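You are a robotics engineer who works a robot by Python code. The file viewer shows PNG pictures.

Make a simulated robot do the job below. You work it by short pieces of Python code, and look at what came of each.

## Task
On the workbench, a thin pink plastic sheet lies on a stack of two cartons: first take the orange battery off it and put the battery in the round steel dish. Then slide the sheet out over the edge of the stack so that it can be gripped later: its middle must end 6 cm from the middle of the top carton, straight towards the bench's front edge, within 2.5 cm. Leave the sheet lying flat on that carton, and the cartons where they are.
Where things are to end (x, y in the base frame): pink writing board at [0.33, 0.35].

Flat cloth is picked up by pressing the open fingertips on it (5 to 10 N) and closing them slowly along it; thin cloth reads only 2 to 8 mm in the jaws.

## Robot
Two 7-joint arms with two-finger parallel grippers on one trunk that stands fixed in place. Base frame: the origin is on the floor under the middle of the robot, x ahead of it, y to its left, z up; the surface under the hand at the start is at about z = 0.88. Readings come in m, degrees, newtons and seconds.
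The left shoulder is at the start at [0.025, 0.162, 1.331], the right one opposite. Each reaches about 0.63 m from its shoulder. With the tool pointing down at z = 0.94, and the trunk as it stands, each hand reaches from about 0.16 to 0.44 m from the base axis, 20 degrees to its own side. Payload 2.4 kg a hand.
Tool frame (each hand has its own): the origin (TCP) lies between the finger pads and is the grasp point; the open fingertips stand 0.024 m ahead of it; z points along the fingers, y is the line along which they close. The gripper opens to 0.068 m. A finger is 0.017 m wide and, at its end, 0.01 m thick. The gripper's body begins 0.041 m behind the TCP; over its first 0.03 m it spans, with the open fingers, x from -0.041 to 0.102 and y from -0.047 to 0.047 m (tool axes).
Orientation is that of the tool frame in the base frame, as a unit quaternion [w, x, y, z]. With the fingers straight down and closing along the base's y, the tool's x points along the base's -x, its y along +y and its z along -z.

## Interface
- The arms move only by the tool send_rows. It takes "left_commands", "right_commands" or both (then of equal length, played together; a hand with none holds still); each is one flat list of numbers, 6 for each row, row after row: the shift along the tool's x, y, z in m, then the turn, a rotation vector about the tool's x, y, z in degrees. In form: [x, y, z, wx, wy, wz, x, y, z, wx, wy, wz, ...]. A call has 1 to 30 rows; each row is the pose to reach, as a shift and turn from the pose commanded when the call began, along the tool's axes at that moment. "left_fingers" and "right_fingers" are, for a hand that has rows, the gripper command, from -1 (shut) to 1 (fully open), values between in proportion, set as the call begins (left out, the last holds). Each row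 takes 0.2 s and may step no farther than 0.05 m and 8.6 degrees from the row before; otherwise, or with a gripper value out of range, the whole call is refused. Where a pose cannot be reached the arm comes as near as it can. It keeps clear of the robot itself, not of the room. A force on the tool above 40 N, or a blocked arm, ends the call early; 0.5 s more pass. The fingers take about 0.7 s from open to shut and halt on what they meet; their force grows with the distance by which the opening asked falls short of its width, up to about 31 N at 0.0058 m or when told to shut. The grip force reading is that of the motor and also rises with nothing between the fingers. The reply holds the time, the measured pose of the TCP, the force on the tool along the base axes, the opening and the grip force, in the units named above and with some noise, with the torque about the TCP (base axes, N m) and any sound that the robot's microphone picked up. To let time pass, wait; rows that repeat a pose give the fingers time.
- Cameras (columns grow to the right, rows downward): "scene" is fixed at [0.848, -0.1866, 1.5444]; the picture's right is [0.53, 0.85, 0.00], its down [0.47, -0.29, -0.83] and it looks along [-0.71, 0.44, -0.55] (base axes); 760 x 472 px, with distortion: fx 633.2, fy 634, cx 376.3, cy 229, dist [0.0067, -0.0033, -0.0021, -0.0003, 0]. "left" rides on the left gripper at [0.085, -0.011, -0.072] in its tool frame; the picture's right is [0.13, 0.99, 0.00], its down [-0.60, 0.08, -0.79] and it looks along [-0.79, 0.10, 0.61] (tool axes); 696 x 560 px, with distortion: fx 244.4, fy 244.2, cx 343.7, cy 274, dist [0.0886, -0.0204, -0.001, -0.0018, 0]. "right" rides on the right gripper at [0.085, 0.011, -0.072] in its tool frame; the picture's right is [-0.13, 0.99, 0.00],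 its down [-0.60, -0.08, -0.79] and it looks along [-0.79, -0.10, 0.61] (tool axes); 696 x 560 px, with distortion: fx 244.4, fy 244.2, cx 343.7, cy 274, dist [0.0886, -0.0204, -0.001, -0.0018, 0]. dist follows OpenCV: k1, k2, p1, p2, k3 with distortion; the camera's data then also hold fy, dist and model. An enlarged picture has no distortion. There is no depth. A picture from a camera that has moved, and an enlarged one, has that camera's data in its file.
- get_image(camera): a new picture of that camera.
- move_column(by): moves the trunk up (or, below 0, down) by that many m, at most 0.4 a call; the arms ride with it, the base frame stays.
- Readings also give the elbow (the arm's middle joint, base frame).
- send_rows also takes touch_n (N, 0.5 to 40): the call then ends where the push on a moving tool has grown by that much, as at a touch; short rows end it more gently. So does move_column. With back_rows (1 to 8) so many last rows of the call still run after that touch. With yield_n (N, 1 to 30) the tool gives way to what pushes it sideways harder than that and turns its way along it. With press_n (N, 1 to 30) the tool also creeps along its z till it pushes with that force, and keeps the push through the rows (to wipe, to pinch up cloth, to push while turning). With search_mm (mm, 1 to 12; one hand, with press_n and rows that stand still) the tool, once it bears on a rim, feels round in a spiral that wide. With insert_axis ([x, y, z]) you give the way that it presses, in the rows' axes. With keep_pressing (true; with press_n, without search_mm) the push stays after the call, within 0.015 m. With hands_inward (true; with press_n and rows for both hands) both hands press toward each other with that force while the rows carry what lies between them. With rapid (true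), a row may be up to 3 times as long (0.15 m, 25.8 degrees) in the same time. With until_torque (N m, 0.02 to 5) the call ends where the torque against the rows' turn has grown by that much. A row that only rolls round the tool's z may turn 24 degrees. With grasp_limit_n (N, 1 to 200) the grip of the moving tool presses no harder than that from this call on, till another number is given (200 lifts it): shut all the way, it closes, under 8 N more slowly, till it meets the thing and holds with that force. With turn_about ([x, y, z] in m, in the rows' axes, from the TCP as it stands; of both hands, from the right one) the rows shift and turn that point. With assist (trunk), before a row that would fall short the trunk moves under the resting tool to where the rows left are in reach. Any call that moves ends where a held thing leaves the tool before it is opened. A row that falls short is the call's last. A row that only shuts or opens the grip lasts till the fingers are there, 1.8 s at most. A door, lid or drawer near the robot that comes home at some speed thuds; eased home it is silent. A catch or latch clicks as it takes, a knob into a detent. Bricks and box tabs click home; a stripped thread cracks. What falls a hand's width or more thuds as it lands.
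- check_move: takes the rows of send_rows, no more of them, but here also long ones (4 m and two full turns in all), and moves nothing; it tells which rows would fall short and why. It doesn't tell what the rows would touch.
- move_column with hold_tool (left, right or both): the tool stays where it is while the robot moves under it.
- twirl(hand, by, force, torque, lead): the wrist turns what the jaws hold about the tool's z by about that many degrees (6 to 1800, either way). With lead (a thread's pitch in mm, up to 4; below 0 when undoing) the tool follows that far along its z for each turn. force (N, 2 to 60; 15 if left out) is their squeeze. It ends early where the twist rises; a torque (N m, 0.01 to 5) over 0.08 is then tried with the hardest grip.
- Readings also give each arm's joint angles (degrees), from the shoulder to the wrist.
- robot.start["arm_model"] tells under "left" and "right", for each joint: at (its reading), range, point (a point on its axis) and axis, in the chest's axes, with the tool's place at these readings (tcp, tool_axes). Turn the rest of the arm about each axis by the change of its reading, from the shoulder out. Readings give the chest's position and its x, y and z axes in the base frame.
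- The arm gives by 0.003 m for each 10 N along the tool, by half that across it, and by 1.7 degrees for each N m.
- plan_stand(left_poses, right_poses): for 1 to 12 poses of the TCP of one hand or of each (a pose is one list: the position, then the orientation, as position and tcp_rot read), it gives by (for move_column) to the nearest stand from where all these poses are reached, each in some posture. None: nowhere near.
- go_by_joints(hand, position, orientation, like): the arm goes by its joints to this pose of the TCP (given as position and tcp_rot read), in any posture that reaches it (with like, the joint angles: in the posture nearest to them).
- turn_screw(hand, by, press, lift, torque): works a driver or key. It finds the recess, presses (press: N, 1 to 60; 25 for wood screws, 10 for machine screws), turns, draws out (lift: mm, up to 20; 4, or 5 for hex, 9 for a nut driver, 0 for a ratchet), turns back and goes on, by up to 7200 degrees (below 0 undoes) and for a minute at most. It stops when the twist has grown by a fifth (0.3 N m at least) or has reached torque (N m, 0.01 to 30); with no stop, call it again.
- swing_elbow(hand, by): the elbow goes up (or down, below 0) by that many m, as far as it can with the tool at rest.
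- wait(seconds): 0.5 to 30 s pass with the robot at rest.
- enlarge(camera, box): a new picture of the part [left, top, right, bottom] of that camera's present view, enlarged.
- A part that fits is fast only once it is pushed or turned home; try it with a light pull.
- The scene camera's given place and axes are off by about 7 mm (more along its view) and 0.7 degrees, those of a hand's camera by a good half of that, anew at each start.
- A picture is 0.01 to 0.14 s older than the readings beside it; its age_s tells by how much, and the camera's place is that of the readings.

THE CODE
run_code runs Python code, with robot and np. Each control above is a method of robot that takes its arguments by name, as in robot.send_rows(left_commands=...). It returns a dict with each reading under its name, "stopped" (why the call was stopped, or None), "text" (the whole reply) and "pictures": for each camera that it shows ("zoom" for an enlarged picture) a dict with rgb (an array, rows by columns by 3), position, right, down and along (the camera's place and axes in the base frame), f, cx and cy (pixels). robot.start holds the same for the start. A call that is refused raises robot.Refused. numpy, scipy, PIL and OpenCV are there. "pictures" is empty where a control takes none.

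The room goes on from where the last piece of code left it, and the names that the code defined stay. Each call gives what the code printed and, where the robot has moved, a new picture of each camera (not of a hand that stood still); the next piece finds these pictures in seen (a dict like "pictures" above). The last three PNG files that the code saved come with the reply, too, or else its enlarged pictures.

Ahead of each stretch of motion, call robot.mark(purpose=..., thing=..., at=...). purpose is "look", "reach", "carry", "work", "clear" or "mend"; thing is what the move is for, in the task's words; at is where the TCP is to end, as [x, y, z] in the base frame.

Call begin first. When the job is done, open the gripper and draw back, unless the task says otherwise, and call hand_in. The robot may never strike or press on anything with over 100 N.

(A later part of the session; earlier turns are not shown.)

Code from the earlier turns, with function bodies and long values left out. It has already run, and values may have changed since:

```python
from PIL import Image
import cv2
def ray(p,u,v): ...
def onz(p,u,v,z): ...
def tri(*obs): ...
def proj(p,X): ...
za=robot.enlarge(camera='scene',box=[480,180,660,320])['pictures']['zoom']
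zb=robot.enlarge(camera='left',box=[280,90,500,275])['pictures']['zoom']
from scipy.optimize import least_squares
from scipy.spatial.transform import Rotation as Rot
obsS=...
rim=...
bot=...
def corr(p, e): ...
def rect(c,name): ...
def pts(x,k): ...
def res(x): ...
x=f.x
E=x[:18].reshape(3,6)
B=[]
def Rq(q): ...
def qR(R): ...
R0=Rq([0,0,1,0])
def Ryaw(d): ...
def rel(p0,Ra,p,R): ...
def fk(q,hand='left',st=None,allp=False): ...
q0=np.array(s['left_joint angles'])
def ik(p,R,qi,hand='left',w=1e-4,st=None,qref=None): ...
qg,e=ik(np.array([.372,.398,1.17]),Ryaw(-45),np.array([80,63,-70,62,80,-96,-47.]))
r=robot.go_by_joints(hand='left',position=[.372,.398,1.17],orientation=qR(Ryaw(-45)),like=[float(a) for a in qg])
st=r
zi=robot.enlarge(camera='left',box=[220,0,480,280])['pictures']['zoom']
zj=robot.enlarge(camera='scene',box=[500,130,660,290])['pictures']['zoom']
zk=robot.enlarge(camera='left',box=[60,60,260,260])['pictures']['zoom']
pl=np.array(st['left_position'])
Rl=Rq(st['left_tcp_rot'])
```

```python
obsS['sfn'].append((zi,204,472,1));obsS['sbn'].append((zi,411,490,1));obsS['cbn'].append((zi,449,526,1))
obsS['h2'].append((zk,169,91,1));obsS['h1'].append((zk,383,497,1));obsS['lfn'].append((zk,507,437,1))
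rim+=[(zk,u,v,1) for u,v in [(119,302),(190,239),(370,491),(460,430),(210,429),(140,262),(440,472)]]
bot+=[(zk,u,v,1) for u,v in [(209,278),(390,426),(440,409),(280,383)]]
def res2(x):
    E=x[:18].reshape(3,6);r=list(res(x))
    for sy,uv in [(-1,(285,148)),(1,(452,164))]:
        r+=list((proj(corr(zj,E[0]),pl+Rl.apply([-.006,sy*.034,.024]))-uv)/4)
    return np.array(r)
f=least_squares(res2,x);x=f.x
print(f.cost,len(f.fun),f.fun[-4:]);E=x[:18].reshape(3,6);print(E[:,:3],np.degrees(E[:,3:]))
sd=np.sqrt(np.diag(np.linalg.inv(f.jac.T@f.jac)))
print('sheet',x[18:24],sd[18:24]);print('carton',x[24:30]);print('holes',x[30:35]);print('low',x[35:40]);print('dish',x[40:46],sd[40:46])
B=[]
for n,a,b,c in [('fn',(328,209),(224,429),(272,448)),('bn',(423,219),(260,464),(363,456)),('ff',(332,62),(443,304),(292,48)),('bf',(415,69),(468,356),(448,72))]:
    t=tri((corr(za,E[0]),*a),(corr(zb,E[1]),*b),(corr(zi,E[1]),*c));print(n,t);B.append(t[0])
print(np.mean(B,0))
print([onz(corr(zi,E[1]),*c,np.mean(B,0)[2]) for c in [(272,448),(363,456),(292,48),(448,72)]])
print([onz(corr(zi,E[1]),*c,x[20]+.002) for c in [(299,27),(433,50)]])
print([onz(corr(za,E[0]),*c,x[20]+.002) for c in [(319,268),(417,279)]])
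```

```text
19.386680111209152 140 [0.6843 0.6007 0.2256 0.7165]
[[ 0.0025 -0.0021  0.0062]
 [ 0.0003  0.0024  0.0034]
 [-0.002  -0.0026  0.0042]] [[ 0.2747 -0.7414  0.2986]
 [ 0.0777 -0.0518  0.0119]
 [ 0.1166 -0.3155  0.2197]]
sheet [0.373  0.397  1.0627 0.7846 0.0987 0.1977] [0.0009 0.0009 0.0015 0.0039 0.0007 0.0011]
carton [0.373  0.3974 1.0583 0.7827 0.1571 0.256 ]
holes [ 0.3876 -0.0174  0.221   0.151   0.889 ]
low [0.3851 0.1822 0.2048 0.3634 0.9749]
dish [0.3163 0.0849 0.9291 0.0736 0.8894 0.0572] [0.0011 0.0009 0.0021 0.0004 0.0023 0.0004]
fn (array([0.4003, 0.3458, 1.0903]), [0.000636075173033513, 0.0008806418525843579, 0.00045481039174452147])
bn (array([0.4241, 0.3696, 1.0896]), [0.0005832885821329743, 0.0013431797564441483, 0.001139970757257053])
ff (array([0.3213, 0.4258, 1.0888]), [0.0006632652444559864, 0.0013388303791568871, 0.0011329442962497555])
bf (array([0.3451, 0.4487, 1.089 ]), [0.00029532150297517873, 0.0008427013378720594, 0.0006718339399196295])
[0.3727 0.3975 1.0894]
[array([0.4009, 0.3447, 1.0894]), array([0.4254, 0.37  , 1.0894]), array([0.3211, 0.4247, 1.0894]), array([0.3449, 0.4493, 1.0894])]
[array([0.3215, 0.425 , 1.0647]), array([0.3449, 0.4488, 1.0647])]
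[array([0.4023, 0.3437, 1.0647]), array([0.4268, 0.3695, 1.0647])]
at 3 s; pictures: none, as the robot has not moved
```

```python
from scipy.spatial.transform import Slerp
cmd={'left':(np.array(st['left_position']),Ryaw(-45)),'right':(np.array(st['right_position']),R0)}
def ease(n): t=np.arange(1,n+1)/n; return t*t*(3-2*t)
def line(h,p,R,n):
    p0,Ra=cmd[h];rv=(Ra.inv()*R).as_rotvec()
    return [(p0+(np.array(p)-p0)*t,Ra*Rot.from_rotvec(rv*t)) for t in ease(n)]
def rows(h,poses): return sum([rel(*cmd[h],p,R) for p,R in poses],[])
def show(r):
    print({k:r[k] for k in ['stopped','clock','left_position','left_tcp_rot','left_force','left_wrist_torque','left_finger_gap','left_grasp_force','left_joint angles','left_elbow','right_position'] if k in r})
    print([l for l in r['text'].split('\n') if not l.startswith(('left_','right_','chest','trunk','clock'))])
def send(L=None,Rr=None,**kw):
    global st
    a={}
    if L: a['left_commands']=rows('left',L)
    if Rr: a['right_commands']=rows('right',Rr)
    st=robot.send_rows(**a,**kw);show(st)
    for h,Pp in (('left',L),('right',Rr)):
        if Pp: cmd[h]=(np.array(st[h+'_position']),Pp[-1][1]) if st['stopped'] else Pp[-1]
    return st
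Lp=line('left',[.373,.397,1.093],Ryaw(-45),8);Rp=line('right',[.30,-.15,1.22],R0,8)
c=robot.check_move(left_commands=rows('left',Lp),right_commands=rows('right',Rp));print(c['text'])
if 'short' not in c['text']:
    send(Lp,Rp)
    zi2=robot.enlarge(camera='scene',box=[500,150,660,290])['pictures']['zoom']
```

```text
every row is in reach
{'stopped': None, 'clock': 5.3, 'left_position': [0.371, 0.3962, 1.0908], 'left_tcp_rot': [0.0, 0.382, 0.924, 0.0], 'left_force': [0.0, -0.6, -0.8], 'left_wrist_torque': [0.0, 0.02, -0.01], 'left_finger_gap': 0.0681, 'left_grasp_force': 0.1, 'left_joint angles': [65.8, 62.7, -67.4, 63.2, 79.9, -84.4, -46.2], 'left_elbow': [0.1484, 0.3669, 1.2836], 'right_position': [0.2995, -0.1493, 1.2214]}
["left joints allow a turn about the tool's z of: [120.0, -220.0]", "right joints allow a turn about the tool's z of: [290.0, -60.0]"]
at 5 s; pictures: scene, right, left, 023_zoom.png
```

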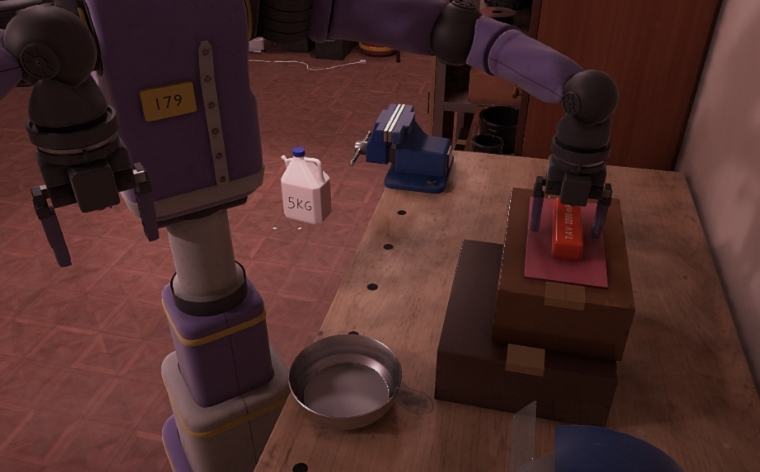

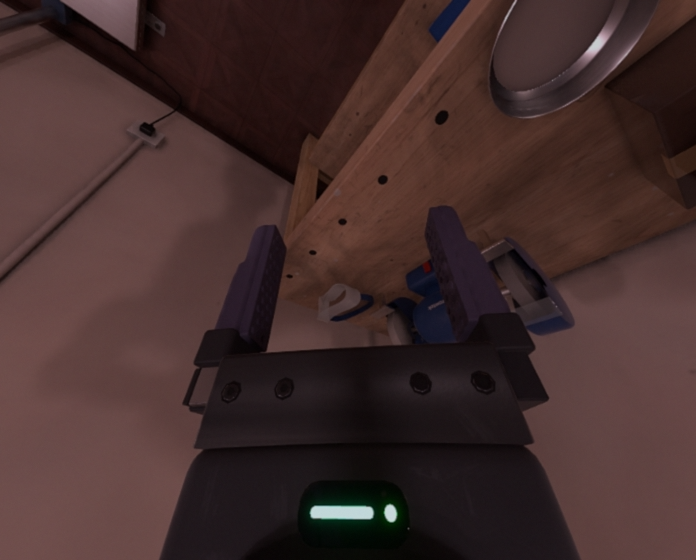

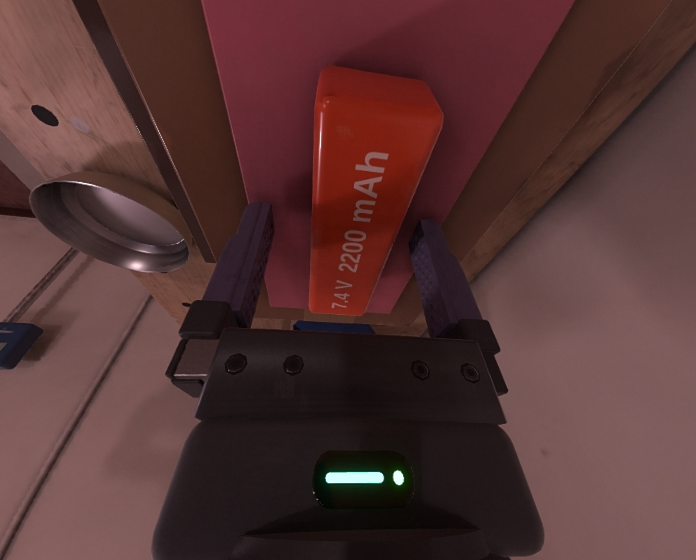

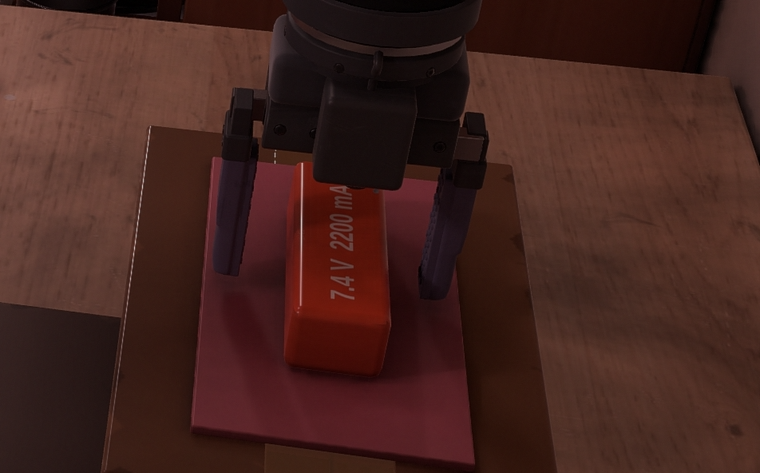

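```python
cmd['left']=(np.array([.3715,.3963,1.0912]),Ryaw(-45))
send([(cmd['left'][0]+[.0018,.0016,0],Ryaw(-45))],left_fingers=-1,grasp_limit_n=20)
```

```text
{'stopped': None, 'clock': 6.7, 'left_position': [0.3737, 0.3971, 1.0924], 'left_tcp_rot': [0.0, 0.382, 0.924, -0.001], 'left_force': [-0.6, -0.2, 0.5], 'left_wrist_torque': [0.0, -0.03, 0.03], 'left_finger_gap': 0.0358, 'left_grasp_force': 11.0, 'left_joint angles': [66.3, 61.7, -67.4, 61.1, 79.7, -84.7, -47.4], 'left_elbow': [0.1506, 0.3616, 1.2845], 'right_position': [0.2995, -0.1491, 1.2214]}
["left joints allow a turn about the tool's z of: [120.0, -220.0]"]
at 7 s; pictures: scene, left
```

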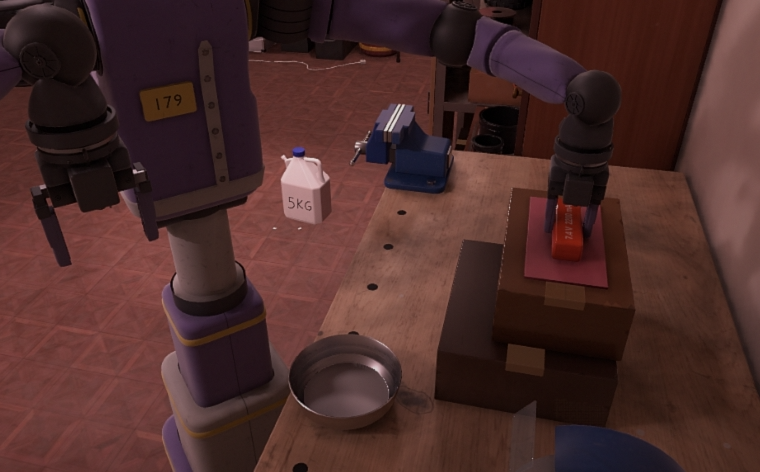

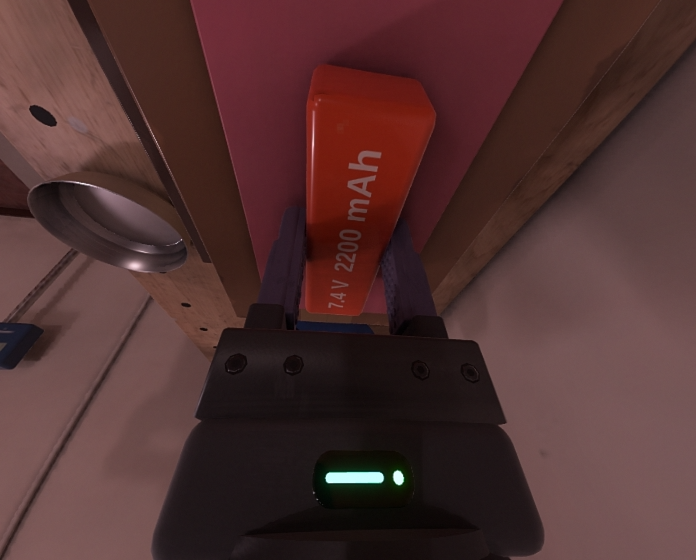

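```python
from math import comb
def bez(h,C,R,n):
    p0,Ra=cmd[h];C=np.array([p0]+[np.array(c,float) for c in C]);k=len(C)-1;rv=(Ra.inv()*R).as_rotvec()
    T=np.linspace(0,1,400);X=sum(comb(k,i)*((1-T)**(k-i)*T**i)[:,None]*C[i] for i in range(k+1))
    d=np.r_[0,np.cumsum(np.linalg.norm(np.diff(X,axis=0),axis=1))];d/=d[-1]
    return [(np.array([np.interp(t,d,X[:,j]) for j in range(3)]),Ra*Rot.from_rotvec(rv*t)) for t in ease(n)]
D=np.array([.3163,.0845,0])
p0=cmd['left'][0]
Lp=bez('left',[p0+[0,0,.06],p0+[0,0,.09],D+[0,0,1.17],D+[0,0,1.08],D+[0,0,.968]],Ryaw(-45),20)
for p,_ in Lp: print(p,round((p[0]+p[1])*.7071,3))
c=robot.check_move(left_commands=rows('left',Lp));print(c['text'])
if 'short' not in c['text']:
    robot.mark(purpose='carry',thing='orange battery',at=[.316,.085,.92])
    send(Lp)
    zm=robot.enlarge(camera='scene',box=[260,290,430,440])['pictures']['zoom']
```

```text
[0.3733 0.3979 1.0946] 0.545
[0.3732 0.3976 1.1043] 0.545
[0.3727 0.3948 1.1192] 0.543
[0.3707 0.3834 1.1354] 0.533
[0.3668 0.3622 1.1464] 0.515
[0.3619 0.3354 1.1522] 0.493
[0.3565 0.3053 1.154 ] 0.468
[0.3506 0.2731 1.1523] 0.441
[0.3446 0.2399 1.1475] 0.413
[0.3385 0.2066 1.1392] 0.385
[0.3327 0.1744 1.1272] 0.359
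[0.3273 0.1448 1.111 ] 0.334
[0.3227 0.1199 1.0903] 0.313
[0.3195 0.1018 1.0659] 0.298
[0.3175 0.0913 1.0403] 0.289
[0.3167 0.0865 1.0164] 0.285
[0.3164 0.0849 0.9963] 0.284
[0.3163 0.0845 0.9811] 0.283
[0.3163 0.0845 0.9714] 0.283
[0.3163 0.0845 0.968 ] 0.283
every row is in reach
{'stopped': None, 'clock': 11.6, 'left_position': [0.3152, 0.0828, 0.9673], 'left_tcp_rot': [-0.001, 0.382, 0.924, 0.0], 'left_force': [0.3, -0.6, -1.8], 'left_wrist_torque': [0.06, -0.01, 0.01], 'left_finger_gap': 0.0358, 'left_grasp_force': 18.3, 'left_joint angles': [52.0, 31.3, -83.2, 92.6, 55.7, -78.0, 18.0], 'left_elbow': [0.1976, 0.2622, 1.1966], 'right_position': [0.2997, -0.1508, 1.2239]}
["left joints allow a turn about the tool's z of: [200.0, -200.0]"]
at 12 s; pictures: scene, left, 029_zoom.png
```

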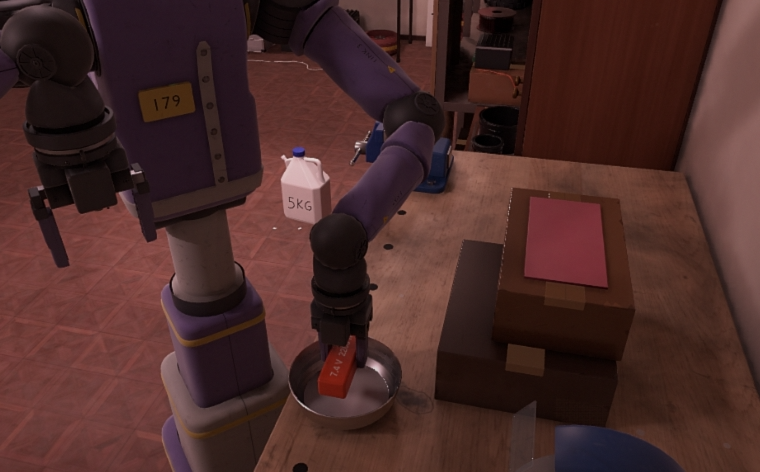

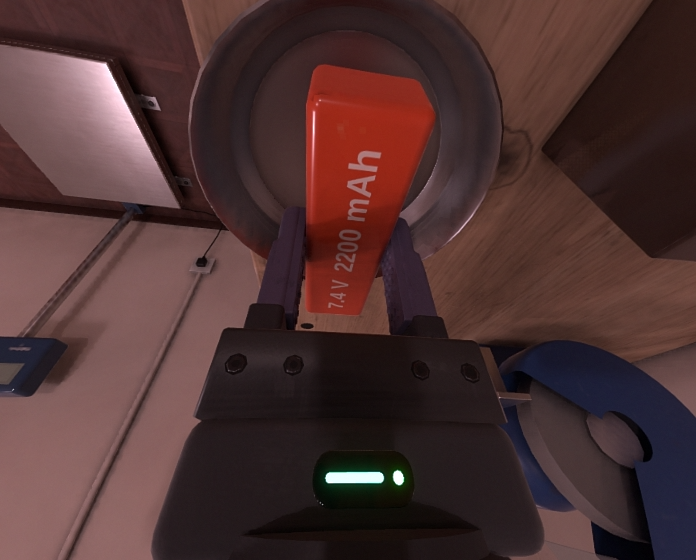

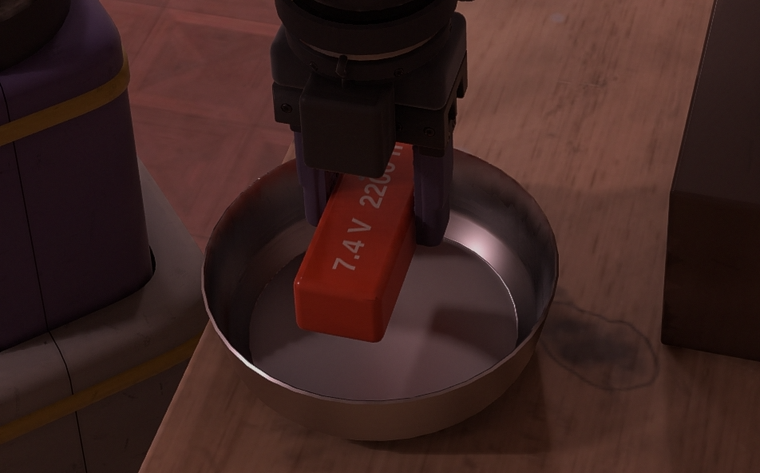

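```python
L3=corr(seen['left'],E[1])
im=seen['left']['rgb'].copy();im=(255*(im/255.)**0.6).astype(np.uint8);im=cv2.resize(im,None,fx=2,fy=2,interpolation=cv2.INTER_CUBIC)
for z,rad in [(x[42],x[43]),(x[44],x[45])]:
    for t in np.linspace(0,2*np.pi,48):
        u=proj(L3,[x[40]+rad*np.cos(t),x[41]+rad*np.sin(t),z])*2+.5;cv2.circle(im,(int(u[0]),int(u[1])),2,(0,255,0),-1)
Image.fromarray(im[:680,300:1100]).save('d.png')
def cfit(Pts):
    Pts=np.array(Pts)[:,:2];f=least_squares(lambda c:np.linalg.norm(Pts-c[:2],axis=1)-c[2],np.r_[Pts.mean(0),.06]);return f.x,f.fun
print(cfit([onz(L3,u,v,x[42]) for u,v in [(188,130),(503,120),(440,250),(222,225),(480,205),(230,30),(470,30)]]))
```

```text
(array([0.3157, 0.085 , 0.0718]), array([-0.0002,  0.0002, -0.    ,  0.0005, -0.0005, -0.0007,  0.0008]))
at 12 s; pictures: d.png
```

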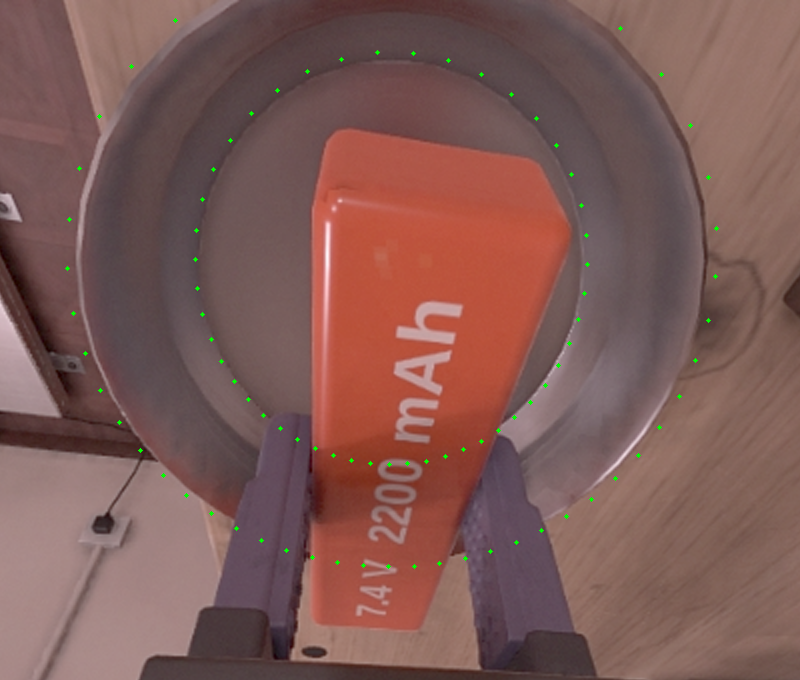

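```python
p0=cmd['left'][0].copy()
zs=[.962,.952,.942,.932,.926,.923]+list(np.arange(.9215,.9065,-.0015))
Lp=[(np.array([p0[0]+.0012,p0[1]+.0012,z]),Ryaw(-45)) for z in zs]
send(Lp,touch_n=3)
zm=robot.enlarge(camera='scene',box=[260,290,430,440])['pictures']['zoom']
```

```text
{'stopped': "stopped in row 9 (left hand): the force on the tool changed by as much as was asked; the commanded pose now lies on the row's line, as far along as the tool got", 'clock': 14.6, 'left_position': [0.3172, 0.0868, 0.9214], 'left_tcp_rot': [-0.001, 0.382, 0.924, 0.0], 'left_force': [-0.8, 0.1, 0.7], 'left_wrist_torque': [0.0, 0.0, -0.02], 'left_finger_gap': 0.0358, 'left_grasp_force': 18.6, 'left_joint angles': [47.7, 27.2, -84.4, 80.8, 53.1, -70.4, 13.3], 'left_elbow': [0.1885, 0.2484, 1.1806], 'right_position': [0.2995, -0.1507, 1.2239]}
["left joints allow a turn about the tool's z of: [200.0, -200.0]", "stopped in row 9 (left hand): the force on the tool changed by as much as was asked; the commanded pose now lies on the row's line, as far along as the tool got"]
at 15 s; pictures: scene, left, 032_zoom.png
```

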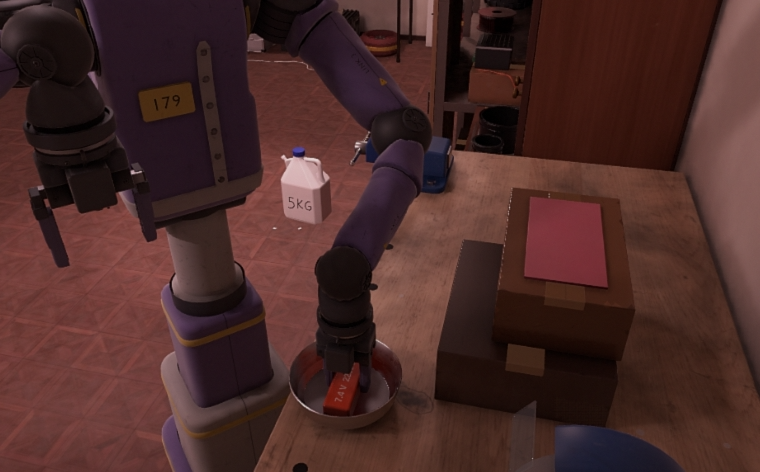

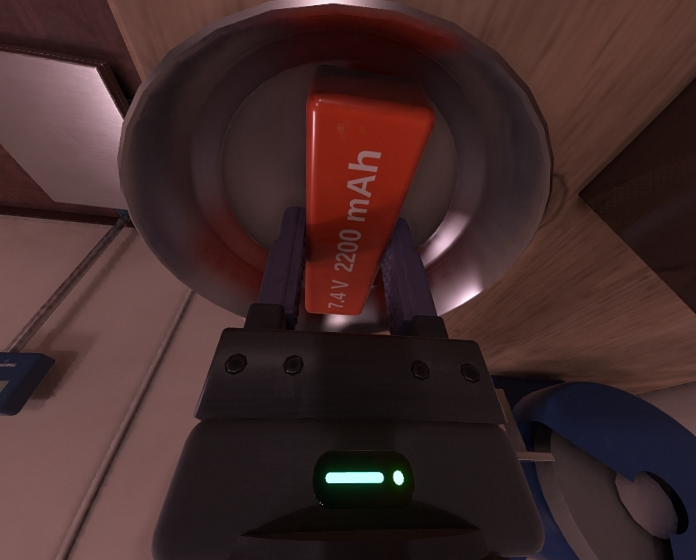

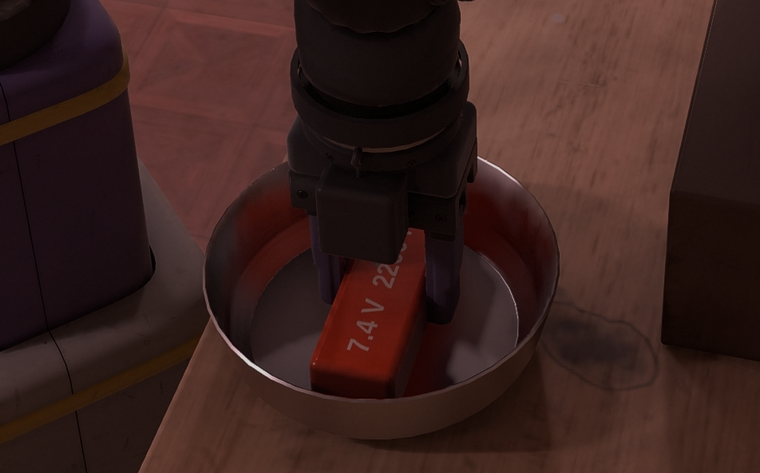

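```python
robot.mark(purpose='clear',thing='orange battery',at=[.317,.086,.921])
send([cmd['left']],left_fingers=0.65)
bdir=np.array([.7071,.7071,0]);adir=np.array([-.7071,.7071,0]);Cc=np.array([.373,.3972,0])
T0=Cc+bdir*.015
p0=cmd['left'][0]
Lp=bez('left',[p0+[0,0,.15],p0+[0,0,.24],T0+[0,0,1.175],T0+[0,0,1.15],T0+[0,0,1.108]],Ryaw(-45),18)
for p,_ in Lp: print(p,round((p[0]+p[1])*.7071,3))
c=robot.check_move(left_commands=rows('left',Lp));print(c['text'])
if 'short' not in c['text'] and st['left_finger_gap']>.05:
    robot.mark(purpose='reach',thing='pink plastic sheet',at=[float(T0[0]),float(T0[1]),1.086])
    send(Lp)
    zm=robot.enlarge(camera='scene',box=[260,290,430,440])['pictures']['zoom']
    zn=robot.enlarge(camera='scene',box=[480,180,660,320])['pictures']['zoom']
```

```text
{'stopped': None, 'clock': 15.1, 'left_position': [0.3194, 0.0869, 0.9214], 'left_tcp_rot': [-0.003, 0.383, 0.924, 0.0], 'left_force': [-0.3, -0.3, -0.1], 'left_wrist_torque': [0.0, 0.01, 0.0], 'left_finger_gap': 0.0559, 'left_grasp_force': 0.1, 'left_joint angles': [47.8, 27.1, -84.4, 80.7, 53.3, -70.4, 13.2], 'left_elbow': [0.1885, 0.2484, 1.1806], 'right_position': [0.2998, -0.1509, 1.2238]}
["left joints allow a turn about the tool's z of: [200.0, -200.0]"]
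[0.3172 0.0868 0.9258] 0.286
[0.3172 0.0868 0.9384] 0.286
[0.3173 0.0872 0.958 ] 0.286
[0.3176 0.0888 0.9838] 0.287
[0.3187 0.0938 1.0142] 0.292
[0.3211 0.1056 1.0469] 0.302
[0.3255 0.1268 1.0779] 0.32
[0.3317 0.1568 1.1035] 0.345
[0.339  0.1923 1.1227] 0.376
[0.3469 0.2303 1.1362] 0.408
[0.3548 0.2685 1.1449] 0.441
[0.3624 0.3054 1.1496] 0.472
[0.3695 0.3396 1.1504] 0.501
[0.3757 0.3696 1.1473] 0.527
[0.3806 0.3935 1.1391] 0.547
[0.3832 0.406  1.1248] 0.558
[0.3836 0.4078 1.1124] 0.56
[0.3836 0.4078 1.108 ] 0.56
every row is in reach
{'stopped': None, 'clock': 19.8, 'left_position': [0.3845, 0.4042, 1.1091], 'left_tcp_rot': [0.0, 0.383, 0.924, 0.0], 'left_force': [0.5, 0.1, -0.1], 'left_wrist_torque': [0.01, 0.0, -0.01], 'left_finger_gap': 0.0559, 'left_grasp_force': 0.0, 'left_joint angles': [69.6, 58.9, -65.3, 54.9, 77.6, -88.5, -51.2], 'left_elbow': [0.1618, 0.3562, 1.2865], 'right_position': [0.2988, -0.1485, 1.2227]}
["left joints allow a turn about the tool's z of: [120.0, -220.0]"]
at 20 s; pictures: scene, left, 037_zoom.png, 038_zoom.png
```

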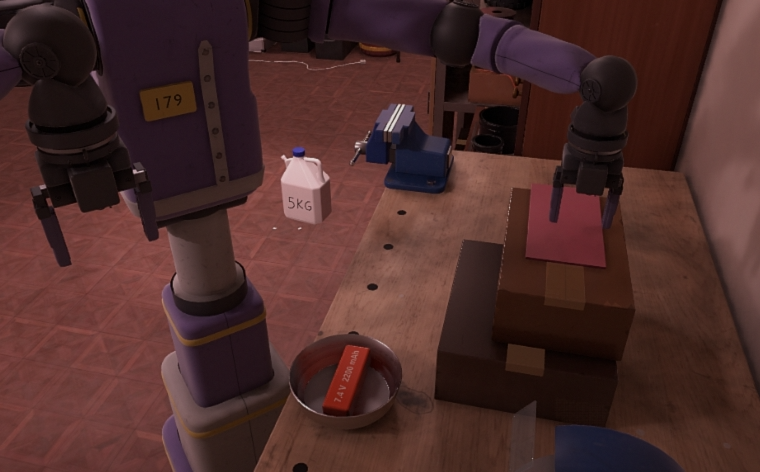

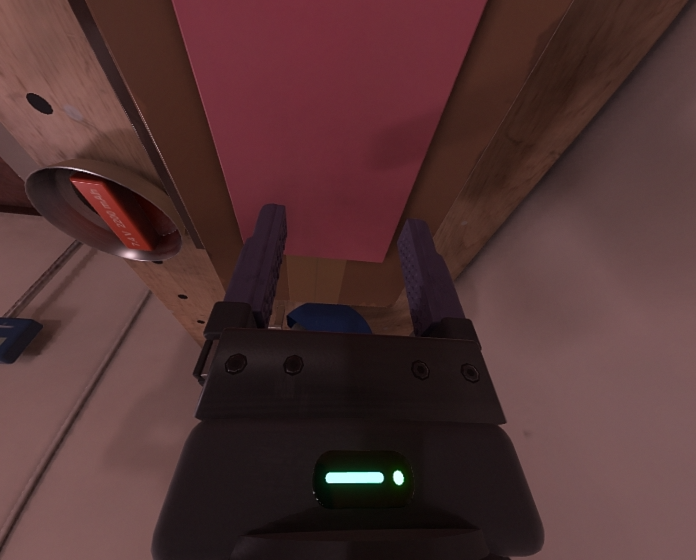

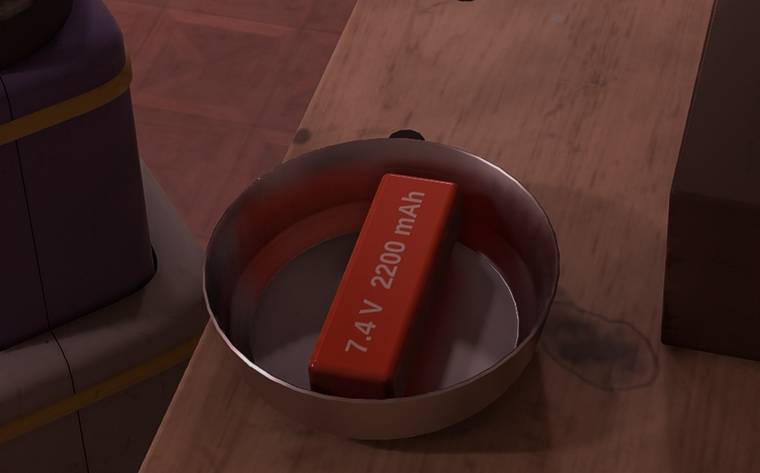

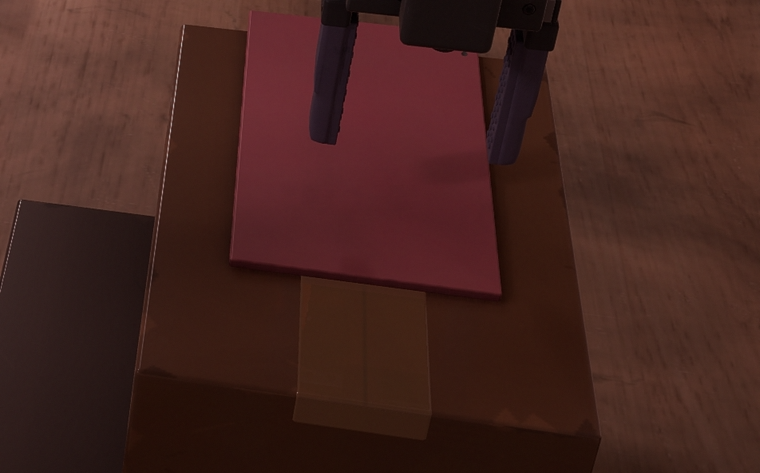

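```python
zc_=corr(zn,E[0])
Q=[onz(zc_,u,v,x[20]) for u,v in [(230,260),(501,293),(250,12)]]
print(Q,[pts(x,k) for k in ['sfn','sbn','sff']])
Cs=(Q[1]+Q[2])/2;print(Cs,(Cs-Cc)@adir,(Cs-Cc)@bdir,np.degrees(np.arctan2(*(Q[2]-Q[0])[1::-1])))
print(onz(corr(seen['left'],E[1]),384,262,x[20]))
print([onz(zc_,u,v,x[26]) for u,v in [(138,371),(600,437),(184,25)]])
zo=robot.enlarge(camera='scene',box=[470,160,670,320])['pictures']['zoom']
```

```text
[array([0.3787, 0.3211, 1.0627]), array([0.4479, 0.3915, 1.0627]), array([0.2399, 0.4606, 1.0627])] [array([0.4079, 0.2922, 1.0627]), array([0.4777, 0.362 , 1.0627]), array([0.2682, 0.4321, 1.0627])]
[0.3439 0.426  1.0627] 0.04099964173260639 -0.00021074175667034308 134.86963640203484
[0.4489 0.393  1.0627]
[array([0.4075, 0.2516, 1.0583]), array([0.5192, 0.3614, 1.0583]), array([0.2273, 0.4329, 1.0583])]
at 20 s; pictures: 040_zoom.png
```

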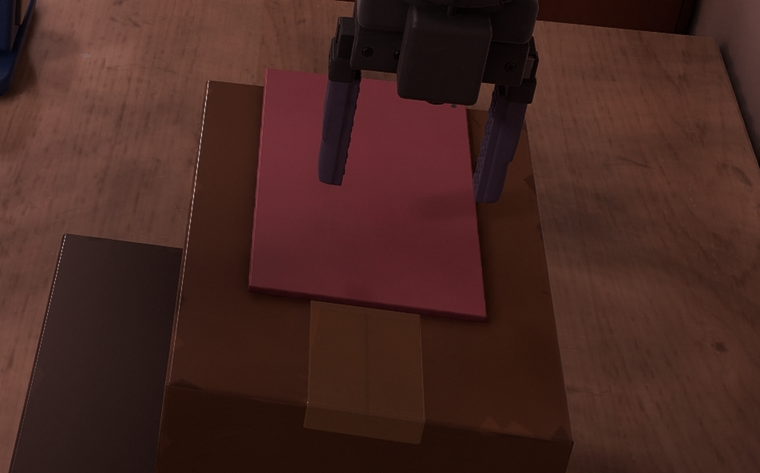

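```python
Cs=np.array([.3442,.4264,0]);Goal=Cc-.06*bdir;dv=Goal-Cs;u=dv/np.linalg.norm(dv);print(Goal,dv)
T0=Cs-.012*u
cmd['left']=(np.array(st['left_position']),Ryaw(-45))
Lp=line('left',T0+[0,0,1.097],Ryaw(-45),5)
c=robot.check_move(left_commands=rows('left',Lp+[(T0+[0,0,1.08],Ryaw(-45)),(T0+dv+[0,0,1.08],Ryaw(-45))]));print(c['text'])
if 'short' not in c['text']:
    robot.mark(purpose='reach',thing='pink plastic sheet',at=[float(T0[0]),float(T0[1]),1.086])
    send(Lp,left_fingers=-0.55)
    send([(T0+[0,0,z],Ryaw(-45)) for z in [1.094,1.0915]+list(np.arange(1.090,1.076,-.0012))],touch_n=3)
    zn=robot.enlarge(camera='scene',box=[470,160,670,320])['pictures']['zoom']
```

```text
[0.3306 0.3548 0.    ] [-0.0136 -0.0716  0.    ]
every row is in reach
{'stopped': None, 'clock': 21.3, 'left_position': [0.3469, 0.4418, 1.0953], 'left_tcp_rot': [0.0, 0.384, 0.924, 0.001], 'left_force': [-1.4, -0.5, -0.4], 'left_wrist_torque': [-0.02, 0.0, -0.01], 'left_finger_gap': 0.0174, 'left_grasp_force': 0.0, 'left_joint angles': [63.4, 67.5, -63.9, 58.9, 81.1, -84.6, -55.6], 'left_elbow': [0.1315, 0.3749, 1.2872], 'right_position': [0.2989, -0.1486, 1.2226]}
["left joints allow a turn about the tool's z of: [110.0, -230.0]"]
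{'stopped': "stopped in row 14 (left hand): the force on the tool changed by as much as was asked; the commanded pose now lies on the row's line, as far along as the tool got", 'clock': 24.5, 'left_position': [0.3477, 0.4411, 1.0819], 'left_tcp_rot': [-0.001, 0.385, 0.923, -0.001], 'left_force': [-1.2, 1.1, 6.3], 'left_wrist_torque': [0.09, -0.07, 0.02], 'left_finger_gap': 0.0157, 'left_grasp_force': 0.1, 'left_joint angles': [61.6, 66.0, -63.9, 56.8, 81.0, -82.6, -56.5], 'left_elbow': [0.1366, 0.3718, 1.2842], 'right_position': [0.2991, -0.1487, 1.2225]}
["left joints allow a turn about the tool's z of: [110.0, -230.0]", "stopped in row 14 (left hand): the force on the tool changed by as much as was asked; the commanded pose now lies on the row's line, as far along as the tool got"]
at 25 s; pictures: scene, left, 044_zoom.png
```

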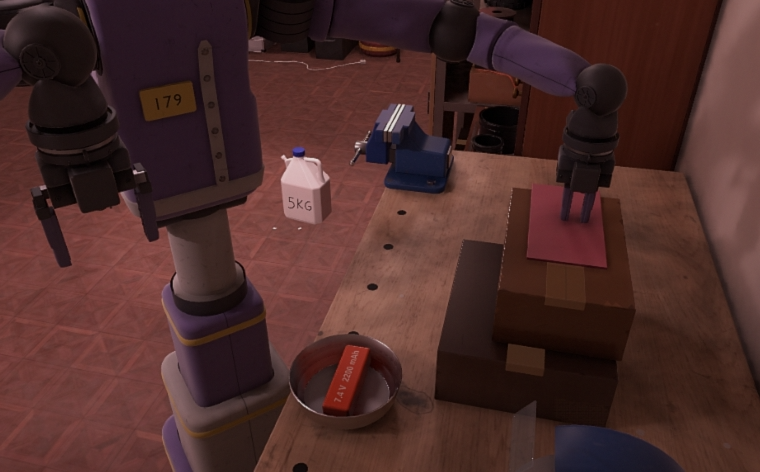

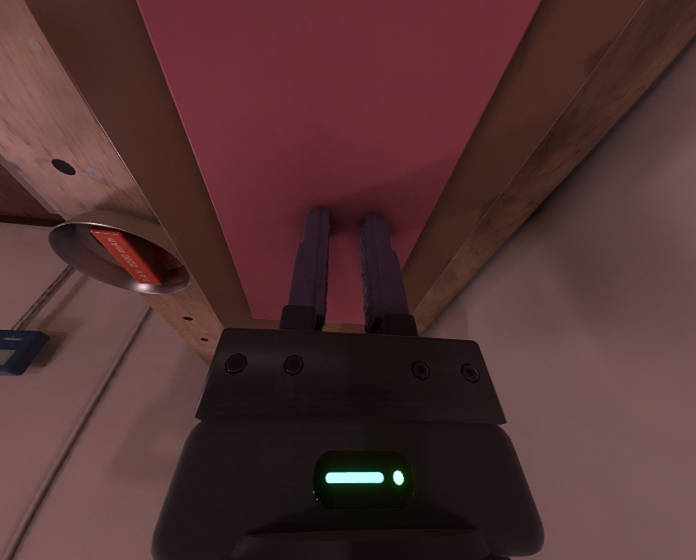

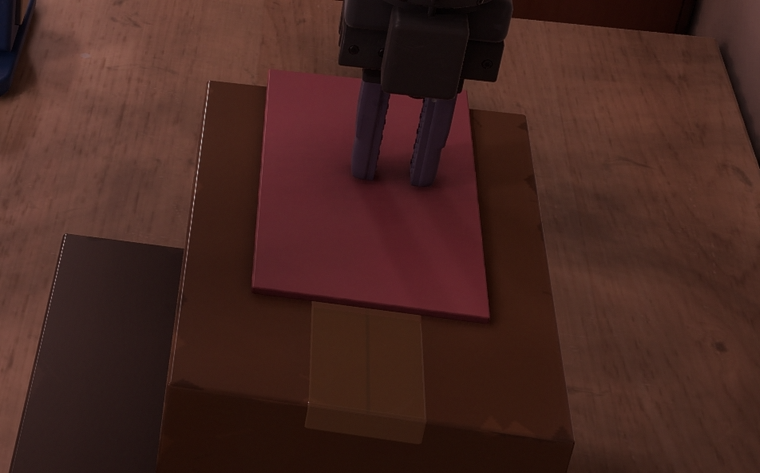

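```python
zc_=corr(zn,E[0])
Q=[onz(zc_,u_,v_,x[20]) for u_,v_ in [(253,287),(489,317),(270,70)]]
Cs=(Q[1]+Q[2])/2;Cs[2]=0;dv=Goal-Cs;print(Cs,dv)
p0=cmd['left'][0].copy();Tend=p0+dv
robot.mark(purpose='work',thing='pink plastic sheet',at=[float(a) for a in Tend])
send([(p0+dv*t,Ryaw(-45)) for t in [.02,.06,.12,.18,.24,.30]],press_n=4)
zn=robot.enlarge(camera='scene',box=[470,160,670,320])['pictures']['zoom']
```

```text
[0.3453 0.4268 0.    ] [-0.0148 -0.072   0.    ]
{'stopped': None, 'clock': 26.1, 'left_position': [0.3418, 0.4191, 1.0832], 'left_tcp_rot': [0.0, 0.383, 0.924, -0.001], 'left_force': [0.2, 0.4, 1.0], 'left_wrist_torque': [-0.01, 0.01, -0.01], 'left_finger_gap': 0.0157, 'left_grasp_force': 0.1, 'left_joint angles': [59.2, 69.2, -63.8, 67.3, 81.4, -82.1, -48.9], 'left_elbow': [0.1217, 0.3791, 1.2862], 'right_position': [0.2986, -0.1486, 1.2227]}
["left joints allow a turn about the tool's z of: [120.0, -220.0]"]
at 26 s; pictures: scene, left, 047_zoom.png
```

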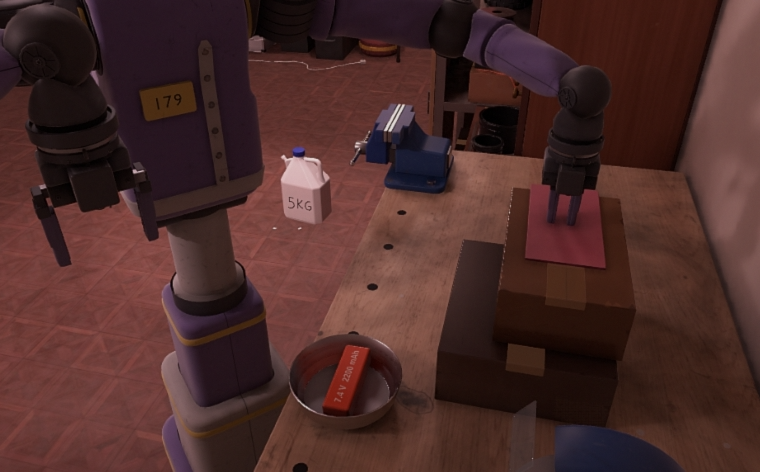

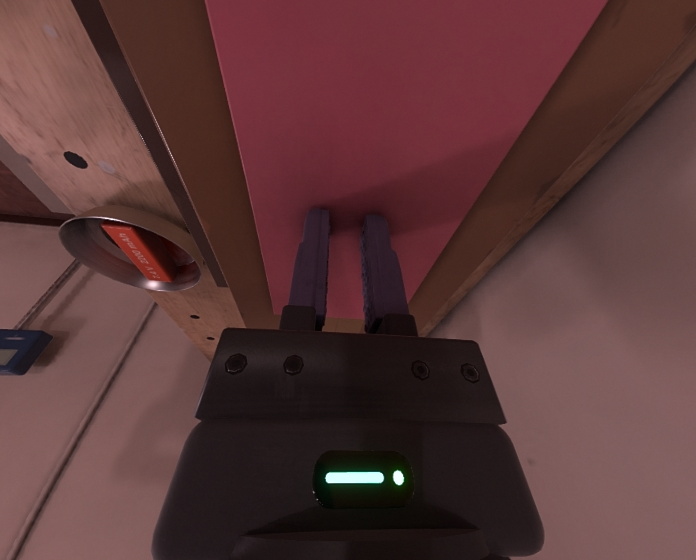

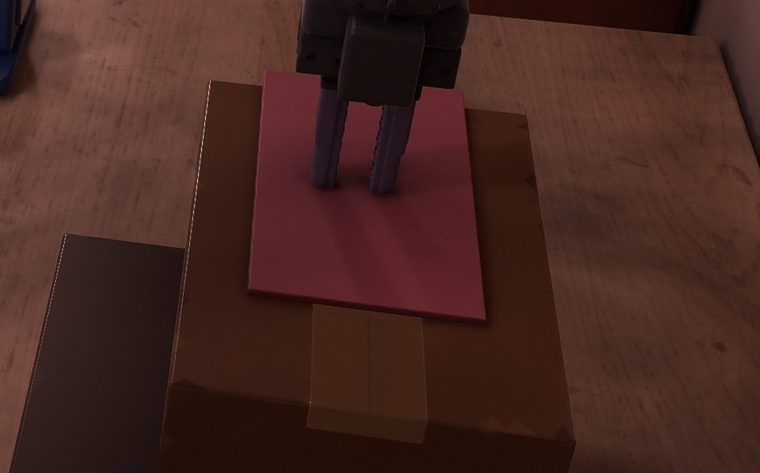

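```python
zc_=corr(zn,E[0])
Q=[onz(zc_,u_,v_,x[20]) for u_,v_ in [(248,289),(485,319),(265,71)]]
Cs=(Q[1]+Q[2])/2;Cs[2]=0;dv=Goal-Cs;print(Cs,dv)
cmd['left']=(np.array(st['left_position']),Ryaw(-45))
p0=cmd['left'][0].copy();Tend=p0+dv
robot.mark(purpose='work',thing='pink plastic sheet',at=[float(a) for a in Tend])
send([(p0+dv*t,Ryaw(-45)) for t in [0,0,0,.02,.05,.09,.13,.17,.21,.25]],press_n=8)
zn=robot.enlarge(camera='scene',box=[470,160,670,320])['pictures']['zoom']
```

```text
[0.3451 0.4241 0.    ] [-0.0145 -0.0693  0.    ]
{'stopped': None, 'clock': 28.4, 'left_position': [0.3391, 0.4031, 1.0829], 'left_tcp_rot': [0.0, 0.383, 0.924, -0.001], 'left_force': [0.7, 3.0, 6.0], 'left_wrist_torque': [0.03, -0.03, 0.01], 'left_finger_gap': 0.0153, 'left_grasp_force': 0.1, 'left_joint angles': [57.8, 70.7, -63.8, 73.8, 81.3, -81.6, -43.7], 'left_elbow': [0.1163, 0.3777, 1.2855], 'right_position': [0.2986, -0.1485, 1.2227]}
["left joints allow a turn about the tool's z of: [120.0, -210.0]"]
at 28 s; pictures: scene, left, 050_zoom.png
```

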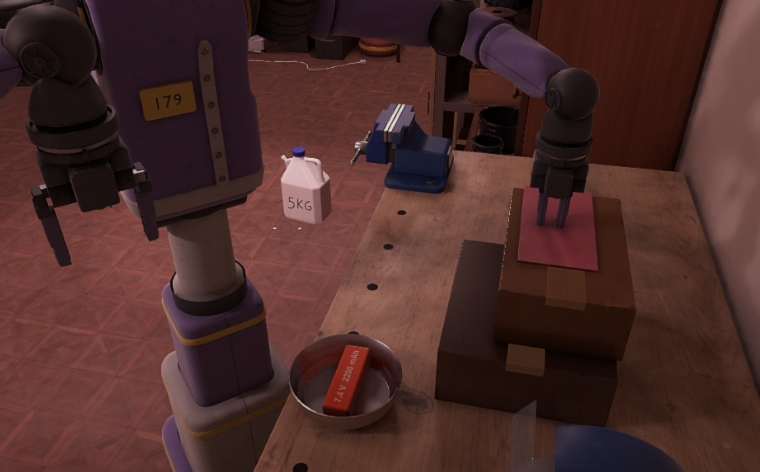

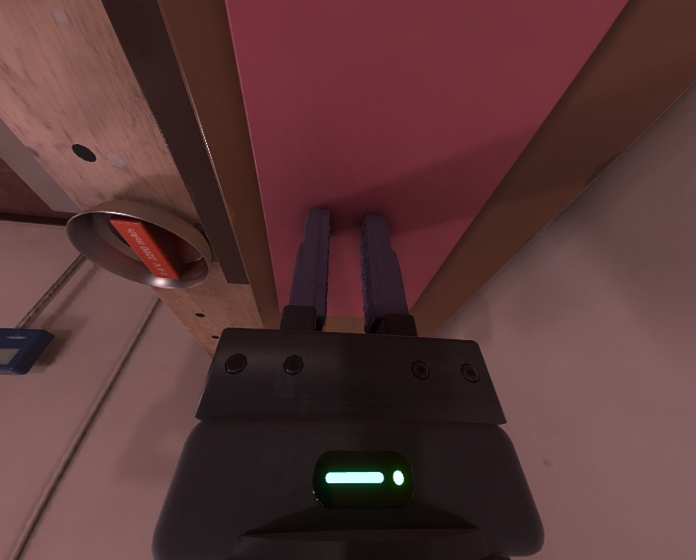

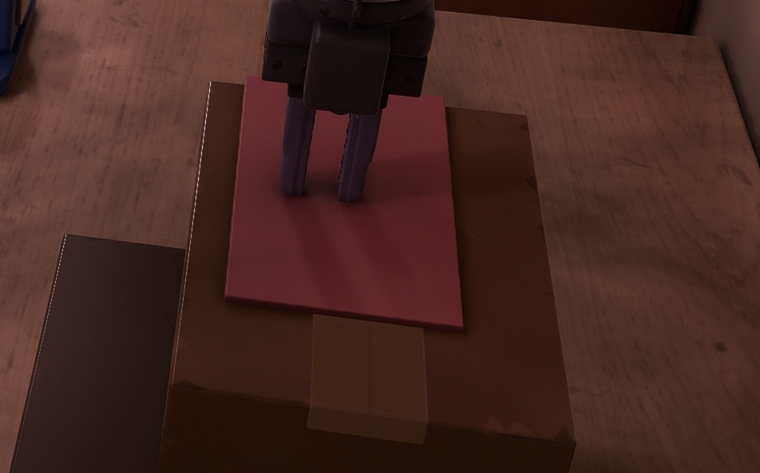

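```python
zc_=corr(zn,E[0])
Q=[onz(zc_,u_,v_,x[20]) for u_,v_ in [(225,296),(464,326),(246,76)]]
Cs=(Q[1]+Q[2])/2;Cs[2]=0
Cc=np.array([.3738,.3978,0]);Goal=Cc-.06*bdir;dv=Goal-Cs;u=dv/np.linalg.norm(dv);print(Cs,dv)
cmd['left']=(np.array(st['left_position'])+[0,-.0005,-.0018],Ryaw(-45))
p0=cmd['left'][0].copy();T0=Cs-.031*u
robot.mark(purpose='mend',thing='pink plastic sheet',at=[float(T0[0]),float(T0[1]),1.083])
send(bez('left',[p0+[0,0,.016],T0+[0,0,1.097],T0+[0,0,1.0865]],Ryaw(-45),7))
```

```text
[0.3438 0.4125 0.    ] [-0.0124 -0.0572  0.    ]
{'stopped': None, 'clock': 30.4, 'left_position': [0.3497, 0.4427, 1.0856], 'left_tcp_rot': [0.0, 0.383, 0.924, -0.002], 'left_force': [-0.2, 0.0, 0.2], 'left_wrist_torque': [-0.01, -0.02, -0.02], 'left_finger_gap': 0.0155, 'left_grasp_force': 0.1, 'left_joint angles': [61.8, 65.3, -62.4, 55.1, 80.0, -83.5, -57.7], 'left_elbow': [0.1356, 0.3702, 1.2847], 'right_position': [0.2988, -0.1486, 1.2227]}
["left joints allow a turn about the tool's z of: [110.0, -230.0]"]
at 30 s; pictures: scene, left
```

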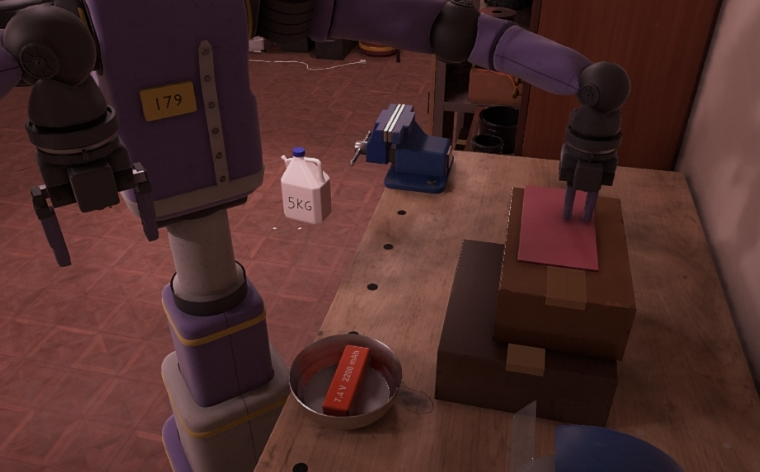

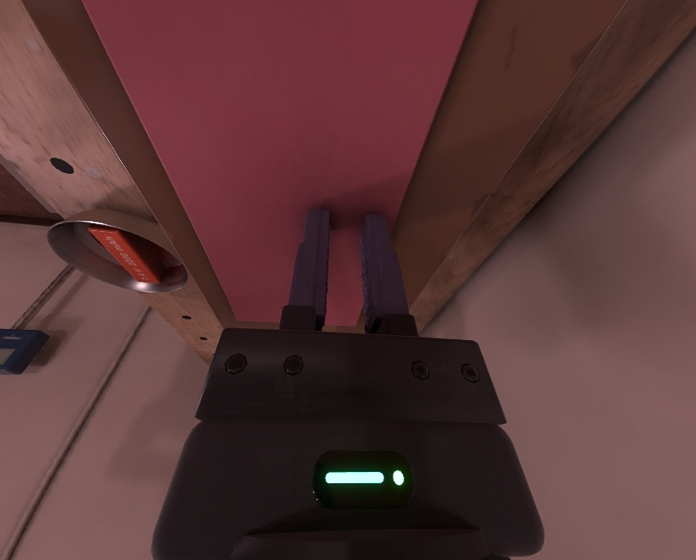

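```python
p0=cmd['left'][0].copy();Tend=p0+dv*1.06
robot.mark(purpose='work',thing='pink plastic sheet',at=[float(Tend[0]),float(Tend[1]),1.083])
send([cmd['left']]*4+line('left',Tend,Ryaw(-45),18),press_n=10)
zn=robot.enlarge(camera='scene',box=[450,160,650,320])['pictures']['zoom']
```

```text
{'stopped': None, 'clock': 35.1, 'left_position': [0.3359, 0.3846, 1.083], 'left_tcp_rot': [0.0, 0.383, 0.924, -0.001], 'left_force': [0.4, 4.3, 9.6], 'left_wrist_torque': [0.04, 0.01, 0.01], 'left_finger_gap': 0.0153, 'left_grasp_force': 0.0, 'left_joint angles': [55.8, 71.2, -62.2, 79.8, 80.2, -82.1, -38.4], 'left_elbow': [0.1141, 0.382, 1.2839], 'right_position': [0.2988, -0.1484, 1.2227]}
["left joints allow a turn about the tool's z of: [130.0, -210.0]"]
at 35 s; pictures: scene, left, 055_zoom.png
```

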